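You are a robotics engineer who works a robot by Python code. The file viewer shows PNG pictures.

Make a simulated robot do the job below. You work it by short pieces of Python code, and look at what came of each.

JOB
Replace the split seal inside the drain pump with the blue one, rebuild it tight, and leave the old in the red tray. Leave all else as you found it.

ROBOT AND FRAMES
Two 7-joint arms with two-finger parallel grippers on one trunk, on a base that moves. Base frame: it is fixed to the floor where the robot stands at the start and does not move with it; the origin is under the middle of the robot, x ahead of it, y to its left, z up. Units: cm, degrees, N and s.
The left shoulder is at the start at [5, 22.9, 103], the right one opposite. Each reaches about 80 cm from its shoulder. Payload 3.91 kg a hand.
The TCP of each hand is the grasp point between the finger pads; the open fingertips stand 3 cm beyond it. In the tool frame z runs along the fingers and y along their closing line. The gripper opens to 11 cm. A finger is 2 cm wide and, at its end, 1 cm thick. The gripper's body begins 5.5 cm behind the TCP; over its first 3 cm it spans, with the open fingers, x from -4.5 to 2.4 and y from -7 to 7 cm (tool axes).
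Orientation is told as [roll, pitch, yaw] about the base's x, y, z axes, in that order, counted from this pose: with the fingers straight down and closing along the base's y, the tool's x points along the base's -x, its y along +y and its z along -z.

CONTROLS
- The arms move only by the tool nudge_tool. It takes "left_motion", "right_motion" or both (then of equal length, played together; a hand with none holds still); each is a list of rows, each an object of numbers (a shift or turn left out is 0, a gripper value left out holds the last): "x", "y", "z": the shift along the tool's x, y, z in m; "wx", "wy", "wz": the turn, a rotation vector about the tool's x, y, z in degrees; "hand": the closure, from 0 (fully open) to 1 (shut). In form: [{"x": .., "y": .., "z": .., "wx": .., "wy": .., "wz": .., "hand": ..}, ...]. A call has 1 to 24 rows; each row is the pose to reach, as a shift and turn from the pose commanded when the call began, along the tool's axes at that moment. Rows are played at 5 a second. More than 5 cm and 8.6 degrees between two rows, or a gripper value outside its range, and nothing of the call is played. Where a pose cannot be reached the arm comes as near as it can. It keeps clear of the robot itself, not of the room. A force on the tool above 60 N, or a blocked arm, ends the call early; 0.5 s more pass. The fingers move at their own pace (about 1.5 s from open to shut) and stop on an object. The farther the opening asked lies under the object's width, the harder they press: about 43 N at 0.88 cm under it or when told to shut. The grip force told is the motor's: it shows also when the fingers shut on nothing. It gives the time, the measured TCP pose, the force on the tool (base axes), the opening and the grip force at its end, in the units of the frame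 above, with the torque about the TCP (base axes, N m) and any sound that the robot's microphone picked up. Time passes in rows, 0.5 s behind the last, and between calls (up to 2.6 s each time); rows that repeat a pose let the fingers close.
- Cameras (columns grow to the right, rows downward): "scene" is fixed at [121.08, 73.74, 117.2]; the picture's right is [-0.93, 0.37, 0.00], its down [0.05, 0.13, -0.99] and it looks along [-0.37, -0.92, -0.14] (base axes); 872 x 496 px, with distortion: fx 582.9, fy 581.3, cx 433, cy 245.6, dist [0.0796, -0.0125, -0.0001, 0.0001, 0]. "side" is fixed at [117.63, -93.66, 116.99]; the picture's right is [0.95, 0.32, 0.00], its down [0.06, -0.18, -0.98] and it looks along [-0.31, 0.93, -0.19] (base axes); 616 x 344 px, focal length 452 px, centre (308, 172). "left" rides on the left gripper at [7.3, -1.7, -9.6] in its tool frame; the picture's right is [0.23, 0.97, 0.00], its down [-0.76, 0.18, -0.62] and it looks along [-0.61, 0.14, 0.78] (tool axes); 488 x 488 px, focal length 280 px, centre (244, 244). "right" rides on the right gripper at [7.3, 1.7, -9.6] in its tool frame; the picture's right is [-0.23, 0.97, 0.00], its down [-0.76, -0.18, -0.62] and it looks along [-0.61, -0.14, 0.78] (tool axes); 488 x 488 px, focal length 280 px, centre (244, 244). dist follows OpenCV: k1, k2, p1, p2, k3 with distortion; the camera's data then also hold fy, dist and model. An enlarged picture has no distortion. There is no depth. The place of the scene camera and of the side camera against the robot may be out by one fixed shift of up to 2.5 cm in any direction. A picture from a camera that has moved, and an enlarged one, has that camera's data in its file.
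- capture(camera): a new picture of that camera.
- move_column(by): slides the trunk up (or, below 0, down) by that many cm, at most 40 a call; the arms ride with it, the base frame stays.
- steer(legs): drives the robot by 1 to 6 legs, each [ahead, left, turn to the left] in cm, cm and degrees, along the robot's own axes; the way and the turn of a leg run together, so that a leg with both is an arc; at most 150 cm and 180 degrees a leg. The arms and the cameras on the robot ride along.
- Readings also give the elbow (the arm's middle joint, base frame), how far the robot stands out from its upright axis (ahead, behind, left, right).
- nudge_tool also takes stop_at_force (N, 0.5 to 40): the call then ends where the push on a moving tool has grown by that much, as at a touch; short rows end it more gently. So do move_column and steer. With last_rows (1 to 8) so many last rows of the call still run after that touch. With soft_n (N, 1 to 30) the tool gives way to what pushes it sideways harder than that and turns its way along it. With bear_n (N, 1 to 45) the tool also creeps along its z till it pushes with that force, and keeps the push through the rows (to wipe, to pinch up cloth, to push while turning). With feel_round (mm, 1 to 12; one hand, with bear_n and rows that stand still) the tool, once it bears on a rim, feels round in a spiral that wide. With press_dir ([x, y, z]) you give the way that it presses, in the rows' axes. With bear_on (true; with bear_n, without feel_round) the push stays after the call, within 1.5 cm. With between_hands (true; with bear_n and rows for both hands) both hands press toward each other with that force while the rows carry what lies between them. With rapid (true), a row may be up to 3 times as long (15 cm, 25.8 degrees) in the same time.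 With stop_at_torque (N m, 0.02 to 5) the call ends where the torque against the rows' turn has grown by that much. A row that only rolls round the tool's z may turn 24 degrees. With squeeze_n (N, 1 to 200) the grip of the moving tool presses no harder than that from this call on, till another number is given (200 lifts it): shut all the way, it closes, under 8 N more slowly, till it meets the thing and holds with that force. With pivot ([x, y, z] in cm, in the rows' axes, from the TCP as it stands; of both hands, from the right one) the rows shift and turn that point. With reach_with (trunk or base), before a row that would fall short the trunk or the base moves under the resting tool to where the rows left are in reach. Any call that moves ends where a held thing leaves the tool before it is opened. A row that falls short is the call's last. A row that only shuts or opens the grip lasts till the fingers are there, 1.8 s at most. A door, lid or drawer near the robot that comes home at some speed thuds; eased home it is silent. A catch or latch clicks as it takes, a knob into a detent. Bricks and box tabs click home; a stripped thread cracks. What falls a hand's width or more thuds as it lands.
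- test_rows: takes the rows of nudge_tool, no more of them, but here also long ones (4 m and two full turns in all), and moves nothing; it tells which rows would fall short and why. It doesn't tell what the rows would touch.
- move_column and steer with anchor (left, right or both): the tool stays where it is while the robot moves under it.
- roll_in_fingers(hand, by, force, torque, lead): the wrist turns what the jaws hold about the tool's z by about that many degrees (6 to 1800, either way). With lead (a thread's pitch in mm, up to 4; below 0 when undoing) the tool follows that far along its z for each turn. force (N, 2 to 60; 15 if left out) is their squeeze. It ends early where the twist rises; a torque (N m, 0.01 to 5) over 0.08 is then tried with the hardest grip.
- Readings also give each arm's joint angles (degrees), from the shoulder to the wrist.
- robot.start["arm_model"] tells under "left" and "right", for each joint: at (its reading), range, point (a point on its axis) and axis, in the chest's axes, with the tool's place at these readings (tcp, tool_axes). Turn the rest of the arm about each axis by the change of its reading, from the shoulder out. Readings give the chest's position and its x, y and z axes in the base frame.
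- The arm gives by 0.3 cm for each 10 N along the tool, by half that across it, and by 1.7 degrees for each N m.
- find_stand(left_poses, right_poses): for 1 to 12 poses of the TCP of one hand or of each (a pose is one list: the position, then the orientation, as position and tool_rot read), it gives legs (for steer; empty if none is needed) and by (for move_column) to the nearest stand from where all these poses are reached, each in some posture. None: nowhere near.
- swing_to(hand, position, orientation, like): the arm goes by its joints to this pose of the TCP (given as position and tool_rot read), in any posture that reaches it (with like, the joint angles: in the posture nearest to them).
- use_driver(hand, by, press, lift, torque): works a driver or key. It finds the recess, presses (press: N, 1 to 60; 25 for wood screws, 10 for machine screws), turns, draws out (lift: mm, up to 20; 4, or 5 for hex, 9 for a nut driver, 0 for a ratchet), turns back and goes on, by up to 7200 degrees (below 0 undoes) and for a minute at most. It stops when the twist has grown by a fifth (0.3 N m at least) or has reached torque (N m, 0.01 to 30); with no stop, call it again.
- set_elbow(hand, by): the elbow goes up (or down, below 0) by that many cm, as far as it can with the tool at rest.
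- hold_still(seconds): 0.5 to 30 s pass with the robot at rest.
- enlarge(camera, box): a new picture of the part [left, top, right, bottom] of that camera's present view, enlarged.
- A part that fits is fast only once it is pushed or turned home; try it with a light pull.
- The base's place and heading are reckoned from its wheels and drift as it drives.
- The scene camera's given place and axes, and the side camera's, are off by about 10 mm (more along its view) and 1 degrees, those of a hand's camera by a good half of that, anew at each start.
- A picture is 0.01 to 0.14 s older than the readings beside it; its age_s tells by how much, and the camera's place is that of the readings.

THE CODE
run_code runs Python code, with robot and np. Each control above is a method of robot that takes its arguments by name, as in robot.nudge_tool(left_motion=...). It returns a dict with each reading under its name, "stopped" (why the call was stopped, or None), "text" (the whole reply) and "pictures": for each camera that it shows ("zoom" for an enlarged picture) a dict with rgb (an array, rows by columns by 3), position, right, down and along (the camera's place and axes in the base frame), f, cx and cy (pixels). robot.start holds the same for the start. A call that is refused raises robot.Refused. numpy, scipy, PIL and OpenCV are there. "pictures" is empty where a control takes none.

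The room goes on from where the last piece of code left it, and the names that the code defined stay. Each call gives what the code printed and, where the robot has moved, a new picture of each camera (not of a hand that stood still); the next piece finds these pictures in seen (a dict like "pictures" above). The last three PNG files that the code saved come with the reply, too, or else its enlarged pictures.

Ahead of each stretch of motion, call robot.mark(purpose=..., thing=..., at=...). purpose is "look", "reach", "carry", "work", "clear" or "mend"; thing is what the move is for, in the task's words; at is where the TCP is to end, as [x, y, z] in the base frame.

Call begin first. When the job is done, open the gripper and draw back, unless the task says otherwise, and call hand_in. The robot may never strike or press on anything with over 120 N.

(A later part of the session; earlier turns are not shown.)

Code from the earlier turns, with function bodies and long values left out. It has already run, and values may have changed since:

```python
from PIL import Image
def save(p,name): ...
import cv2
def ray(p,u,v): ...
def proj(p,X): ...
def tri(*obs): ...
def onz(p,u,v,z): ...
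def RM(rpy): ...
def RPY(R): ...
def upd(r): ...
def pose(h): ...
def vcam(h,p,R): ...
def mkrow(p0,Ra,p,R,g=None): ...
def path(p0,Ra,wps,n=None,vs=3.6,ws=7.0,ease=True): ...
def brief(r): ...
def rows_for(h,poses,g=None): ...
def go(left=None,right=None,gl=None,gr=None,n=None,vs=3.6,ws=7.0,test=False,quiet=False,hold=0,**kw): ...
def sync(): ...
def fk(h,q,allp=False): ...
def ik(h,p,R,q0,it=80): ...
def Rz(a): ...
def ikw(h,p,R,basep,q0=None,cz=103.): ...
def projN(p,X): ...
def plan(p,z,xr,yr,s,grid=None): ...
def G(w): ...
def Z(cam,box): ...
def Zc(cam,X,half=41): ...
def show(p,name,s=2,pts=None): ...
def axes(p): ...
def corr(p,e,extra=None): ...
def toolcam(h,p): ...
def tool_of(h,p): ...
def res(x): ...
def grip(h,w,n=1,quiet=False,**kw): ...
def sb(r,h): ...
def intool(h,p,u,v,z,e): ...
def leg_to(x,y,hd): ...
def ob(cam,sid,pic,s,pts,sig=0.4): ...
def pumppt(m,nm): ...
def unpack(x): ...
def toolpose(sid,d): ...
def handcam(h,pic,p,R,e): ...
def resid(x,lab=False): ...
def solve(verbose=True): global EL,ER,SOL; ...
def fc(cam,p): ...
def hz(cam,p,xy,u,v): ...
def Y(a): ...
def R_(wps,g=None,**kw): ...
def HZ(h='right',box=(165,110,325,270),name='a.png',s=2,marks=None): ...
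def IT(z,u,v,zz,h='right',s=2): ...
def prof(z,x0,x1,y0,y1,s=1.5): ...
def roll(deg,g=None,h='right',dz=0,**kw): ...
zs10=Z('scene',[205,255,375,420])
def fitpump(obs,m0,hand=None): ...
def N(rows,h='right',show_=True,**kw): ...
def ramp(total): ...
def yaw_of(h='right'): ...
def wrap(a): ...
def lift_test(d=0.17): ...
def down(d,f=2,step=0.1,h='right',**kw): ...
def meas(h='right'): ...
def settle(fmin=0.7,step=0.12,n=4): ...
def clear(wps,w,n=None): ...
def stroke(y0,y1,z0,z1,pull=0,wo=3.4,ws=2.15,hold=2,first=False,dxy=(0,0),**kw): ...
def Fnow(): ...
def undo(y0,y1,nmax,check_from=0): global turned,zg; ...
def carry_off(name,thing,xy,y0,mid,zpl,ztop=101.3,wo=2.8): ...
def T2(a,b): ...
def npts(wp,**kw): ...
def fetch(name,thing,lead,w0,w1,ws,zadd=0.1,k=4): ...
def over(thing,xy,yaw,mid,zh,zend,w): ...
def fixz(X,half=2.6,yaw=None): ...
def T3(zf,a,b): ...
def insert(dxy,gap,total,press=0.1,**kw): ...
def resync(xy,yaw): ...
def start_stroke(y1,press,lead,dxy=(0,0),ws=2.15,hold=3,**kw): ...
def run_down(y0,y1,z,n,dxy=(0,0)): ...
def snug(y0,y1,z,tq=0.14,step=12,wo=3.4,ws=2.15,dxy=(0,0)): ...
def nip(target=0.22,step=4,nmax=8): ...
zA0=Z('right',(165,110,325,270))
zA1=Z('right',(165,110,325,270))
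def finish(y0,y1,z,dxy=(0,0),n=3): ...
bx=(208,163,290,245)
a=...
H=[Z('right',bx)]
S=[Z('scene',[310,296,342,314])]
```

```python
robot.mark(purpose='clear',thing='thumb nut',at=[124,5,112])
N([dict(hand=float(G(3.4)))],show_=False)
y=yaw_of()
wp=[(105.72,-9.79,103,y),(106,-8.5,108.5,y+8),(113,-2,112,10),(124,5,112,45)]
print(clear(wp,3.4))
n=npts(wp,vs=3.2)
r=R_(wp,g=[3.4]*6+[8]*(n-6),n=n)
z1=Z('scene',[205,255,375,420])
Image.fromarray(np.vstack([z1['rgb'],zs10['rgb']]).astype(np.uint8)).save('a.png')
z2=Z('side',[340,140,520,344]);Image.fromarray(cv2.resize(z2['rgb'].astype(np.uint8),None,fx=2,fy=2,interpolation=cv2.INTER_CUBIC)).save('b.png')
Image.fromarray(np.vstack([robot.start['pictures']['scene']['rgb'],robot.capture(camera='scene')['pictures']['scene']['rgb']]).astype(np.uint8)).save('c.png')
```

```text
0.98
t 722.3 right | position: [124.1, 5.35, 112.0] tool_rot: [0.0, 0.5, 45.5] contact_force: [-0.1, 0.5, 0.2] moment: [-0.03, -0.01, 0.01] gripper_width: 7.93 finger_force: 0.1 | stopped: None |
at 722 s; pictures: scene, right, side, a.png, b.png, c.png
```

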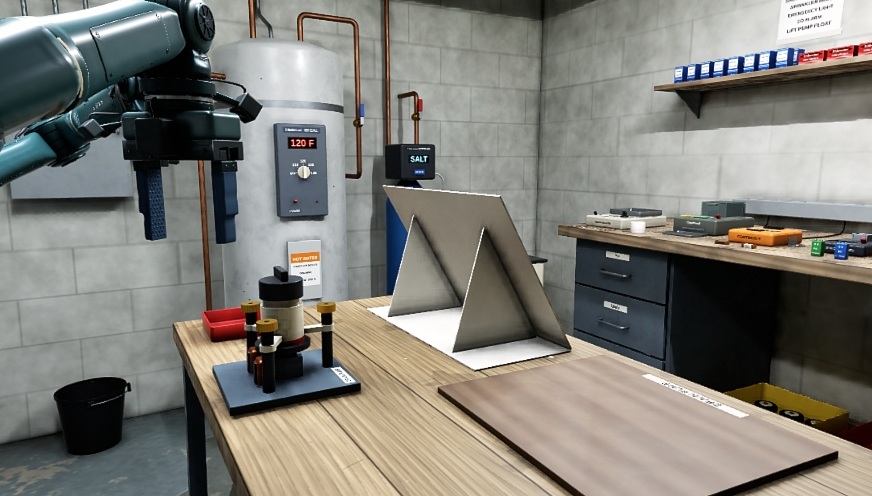

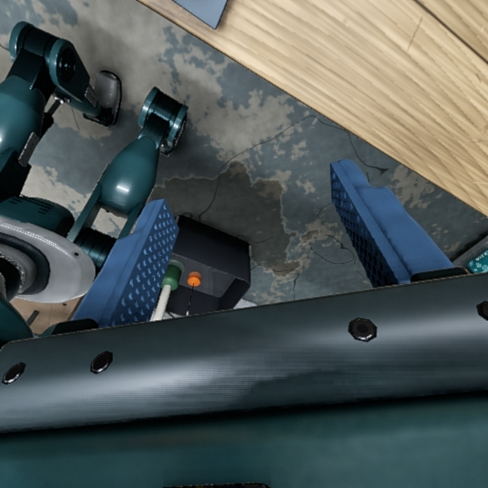

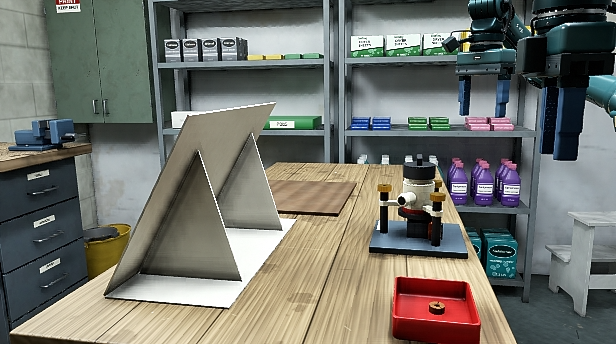

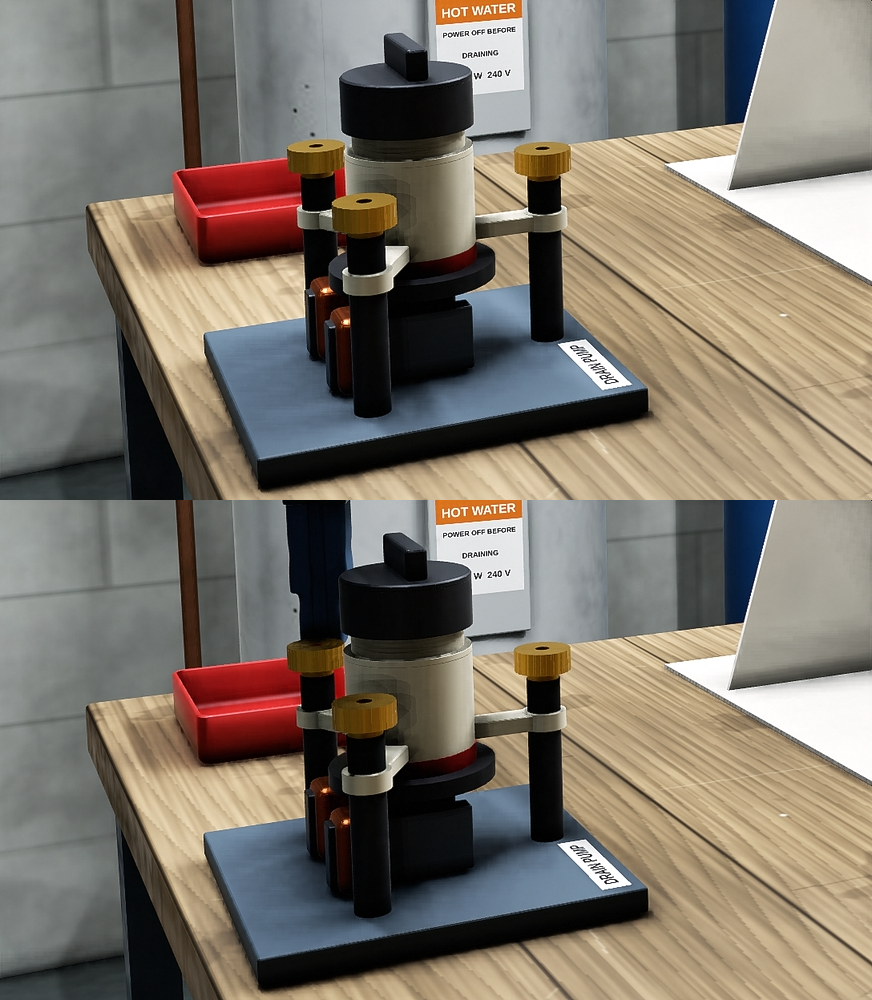

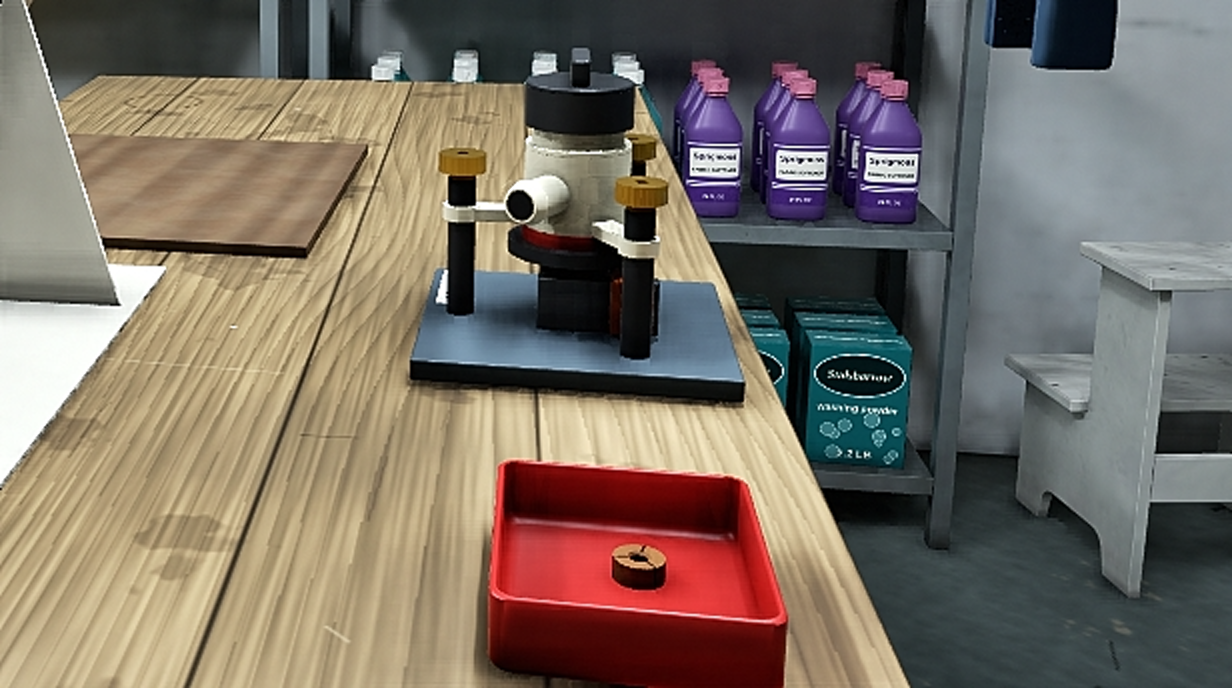

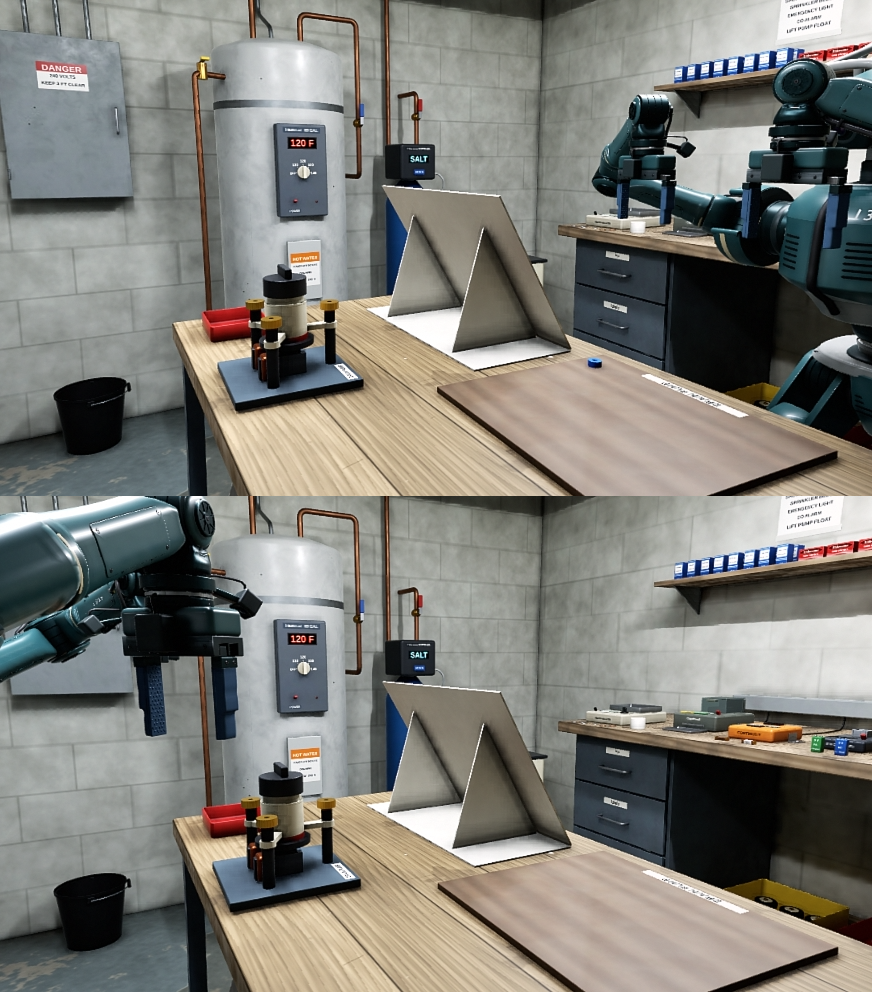

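Request:
hand_in()

```text
Handed in.
```

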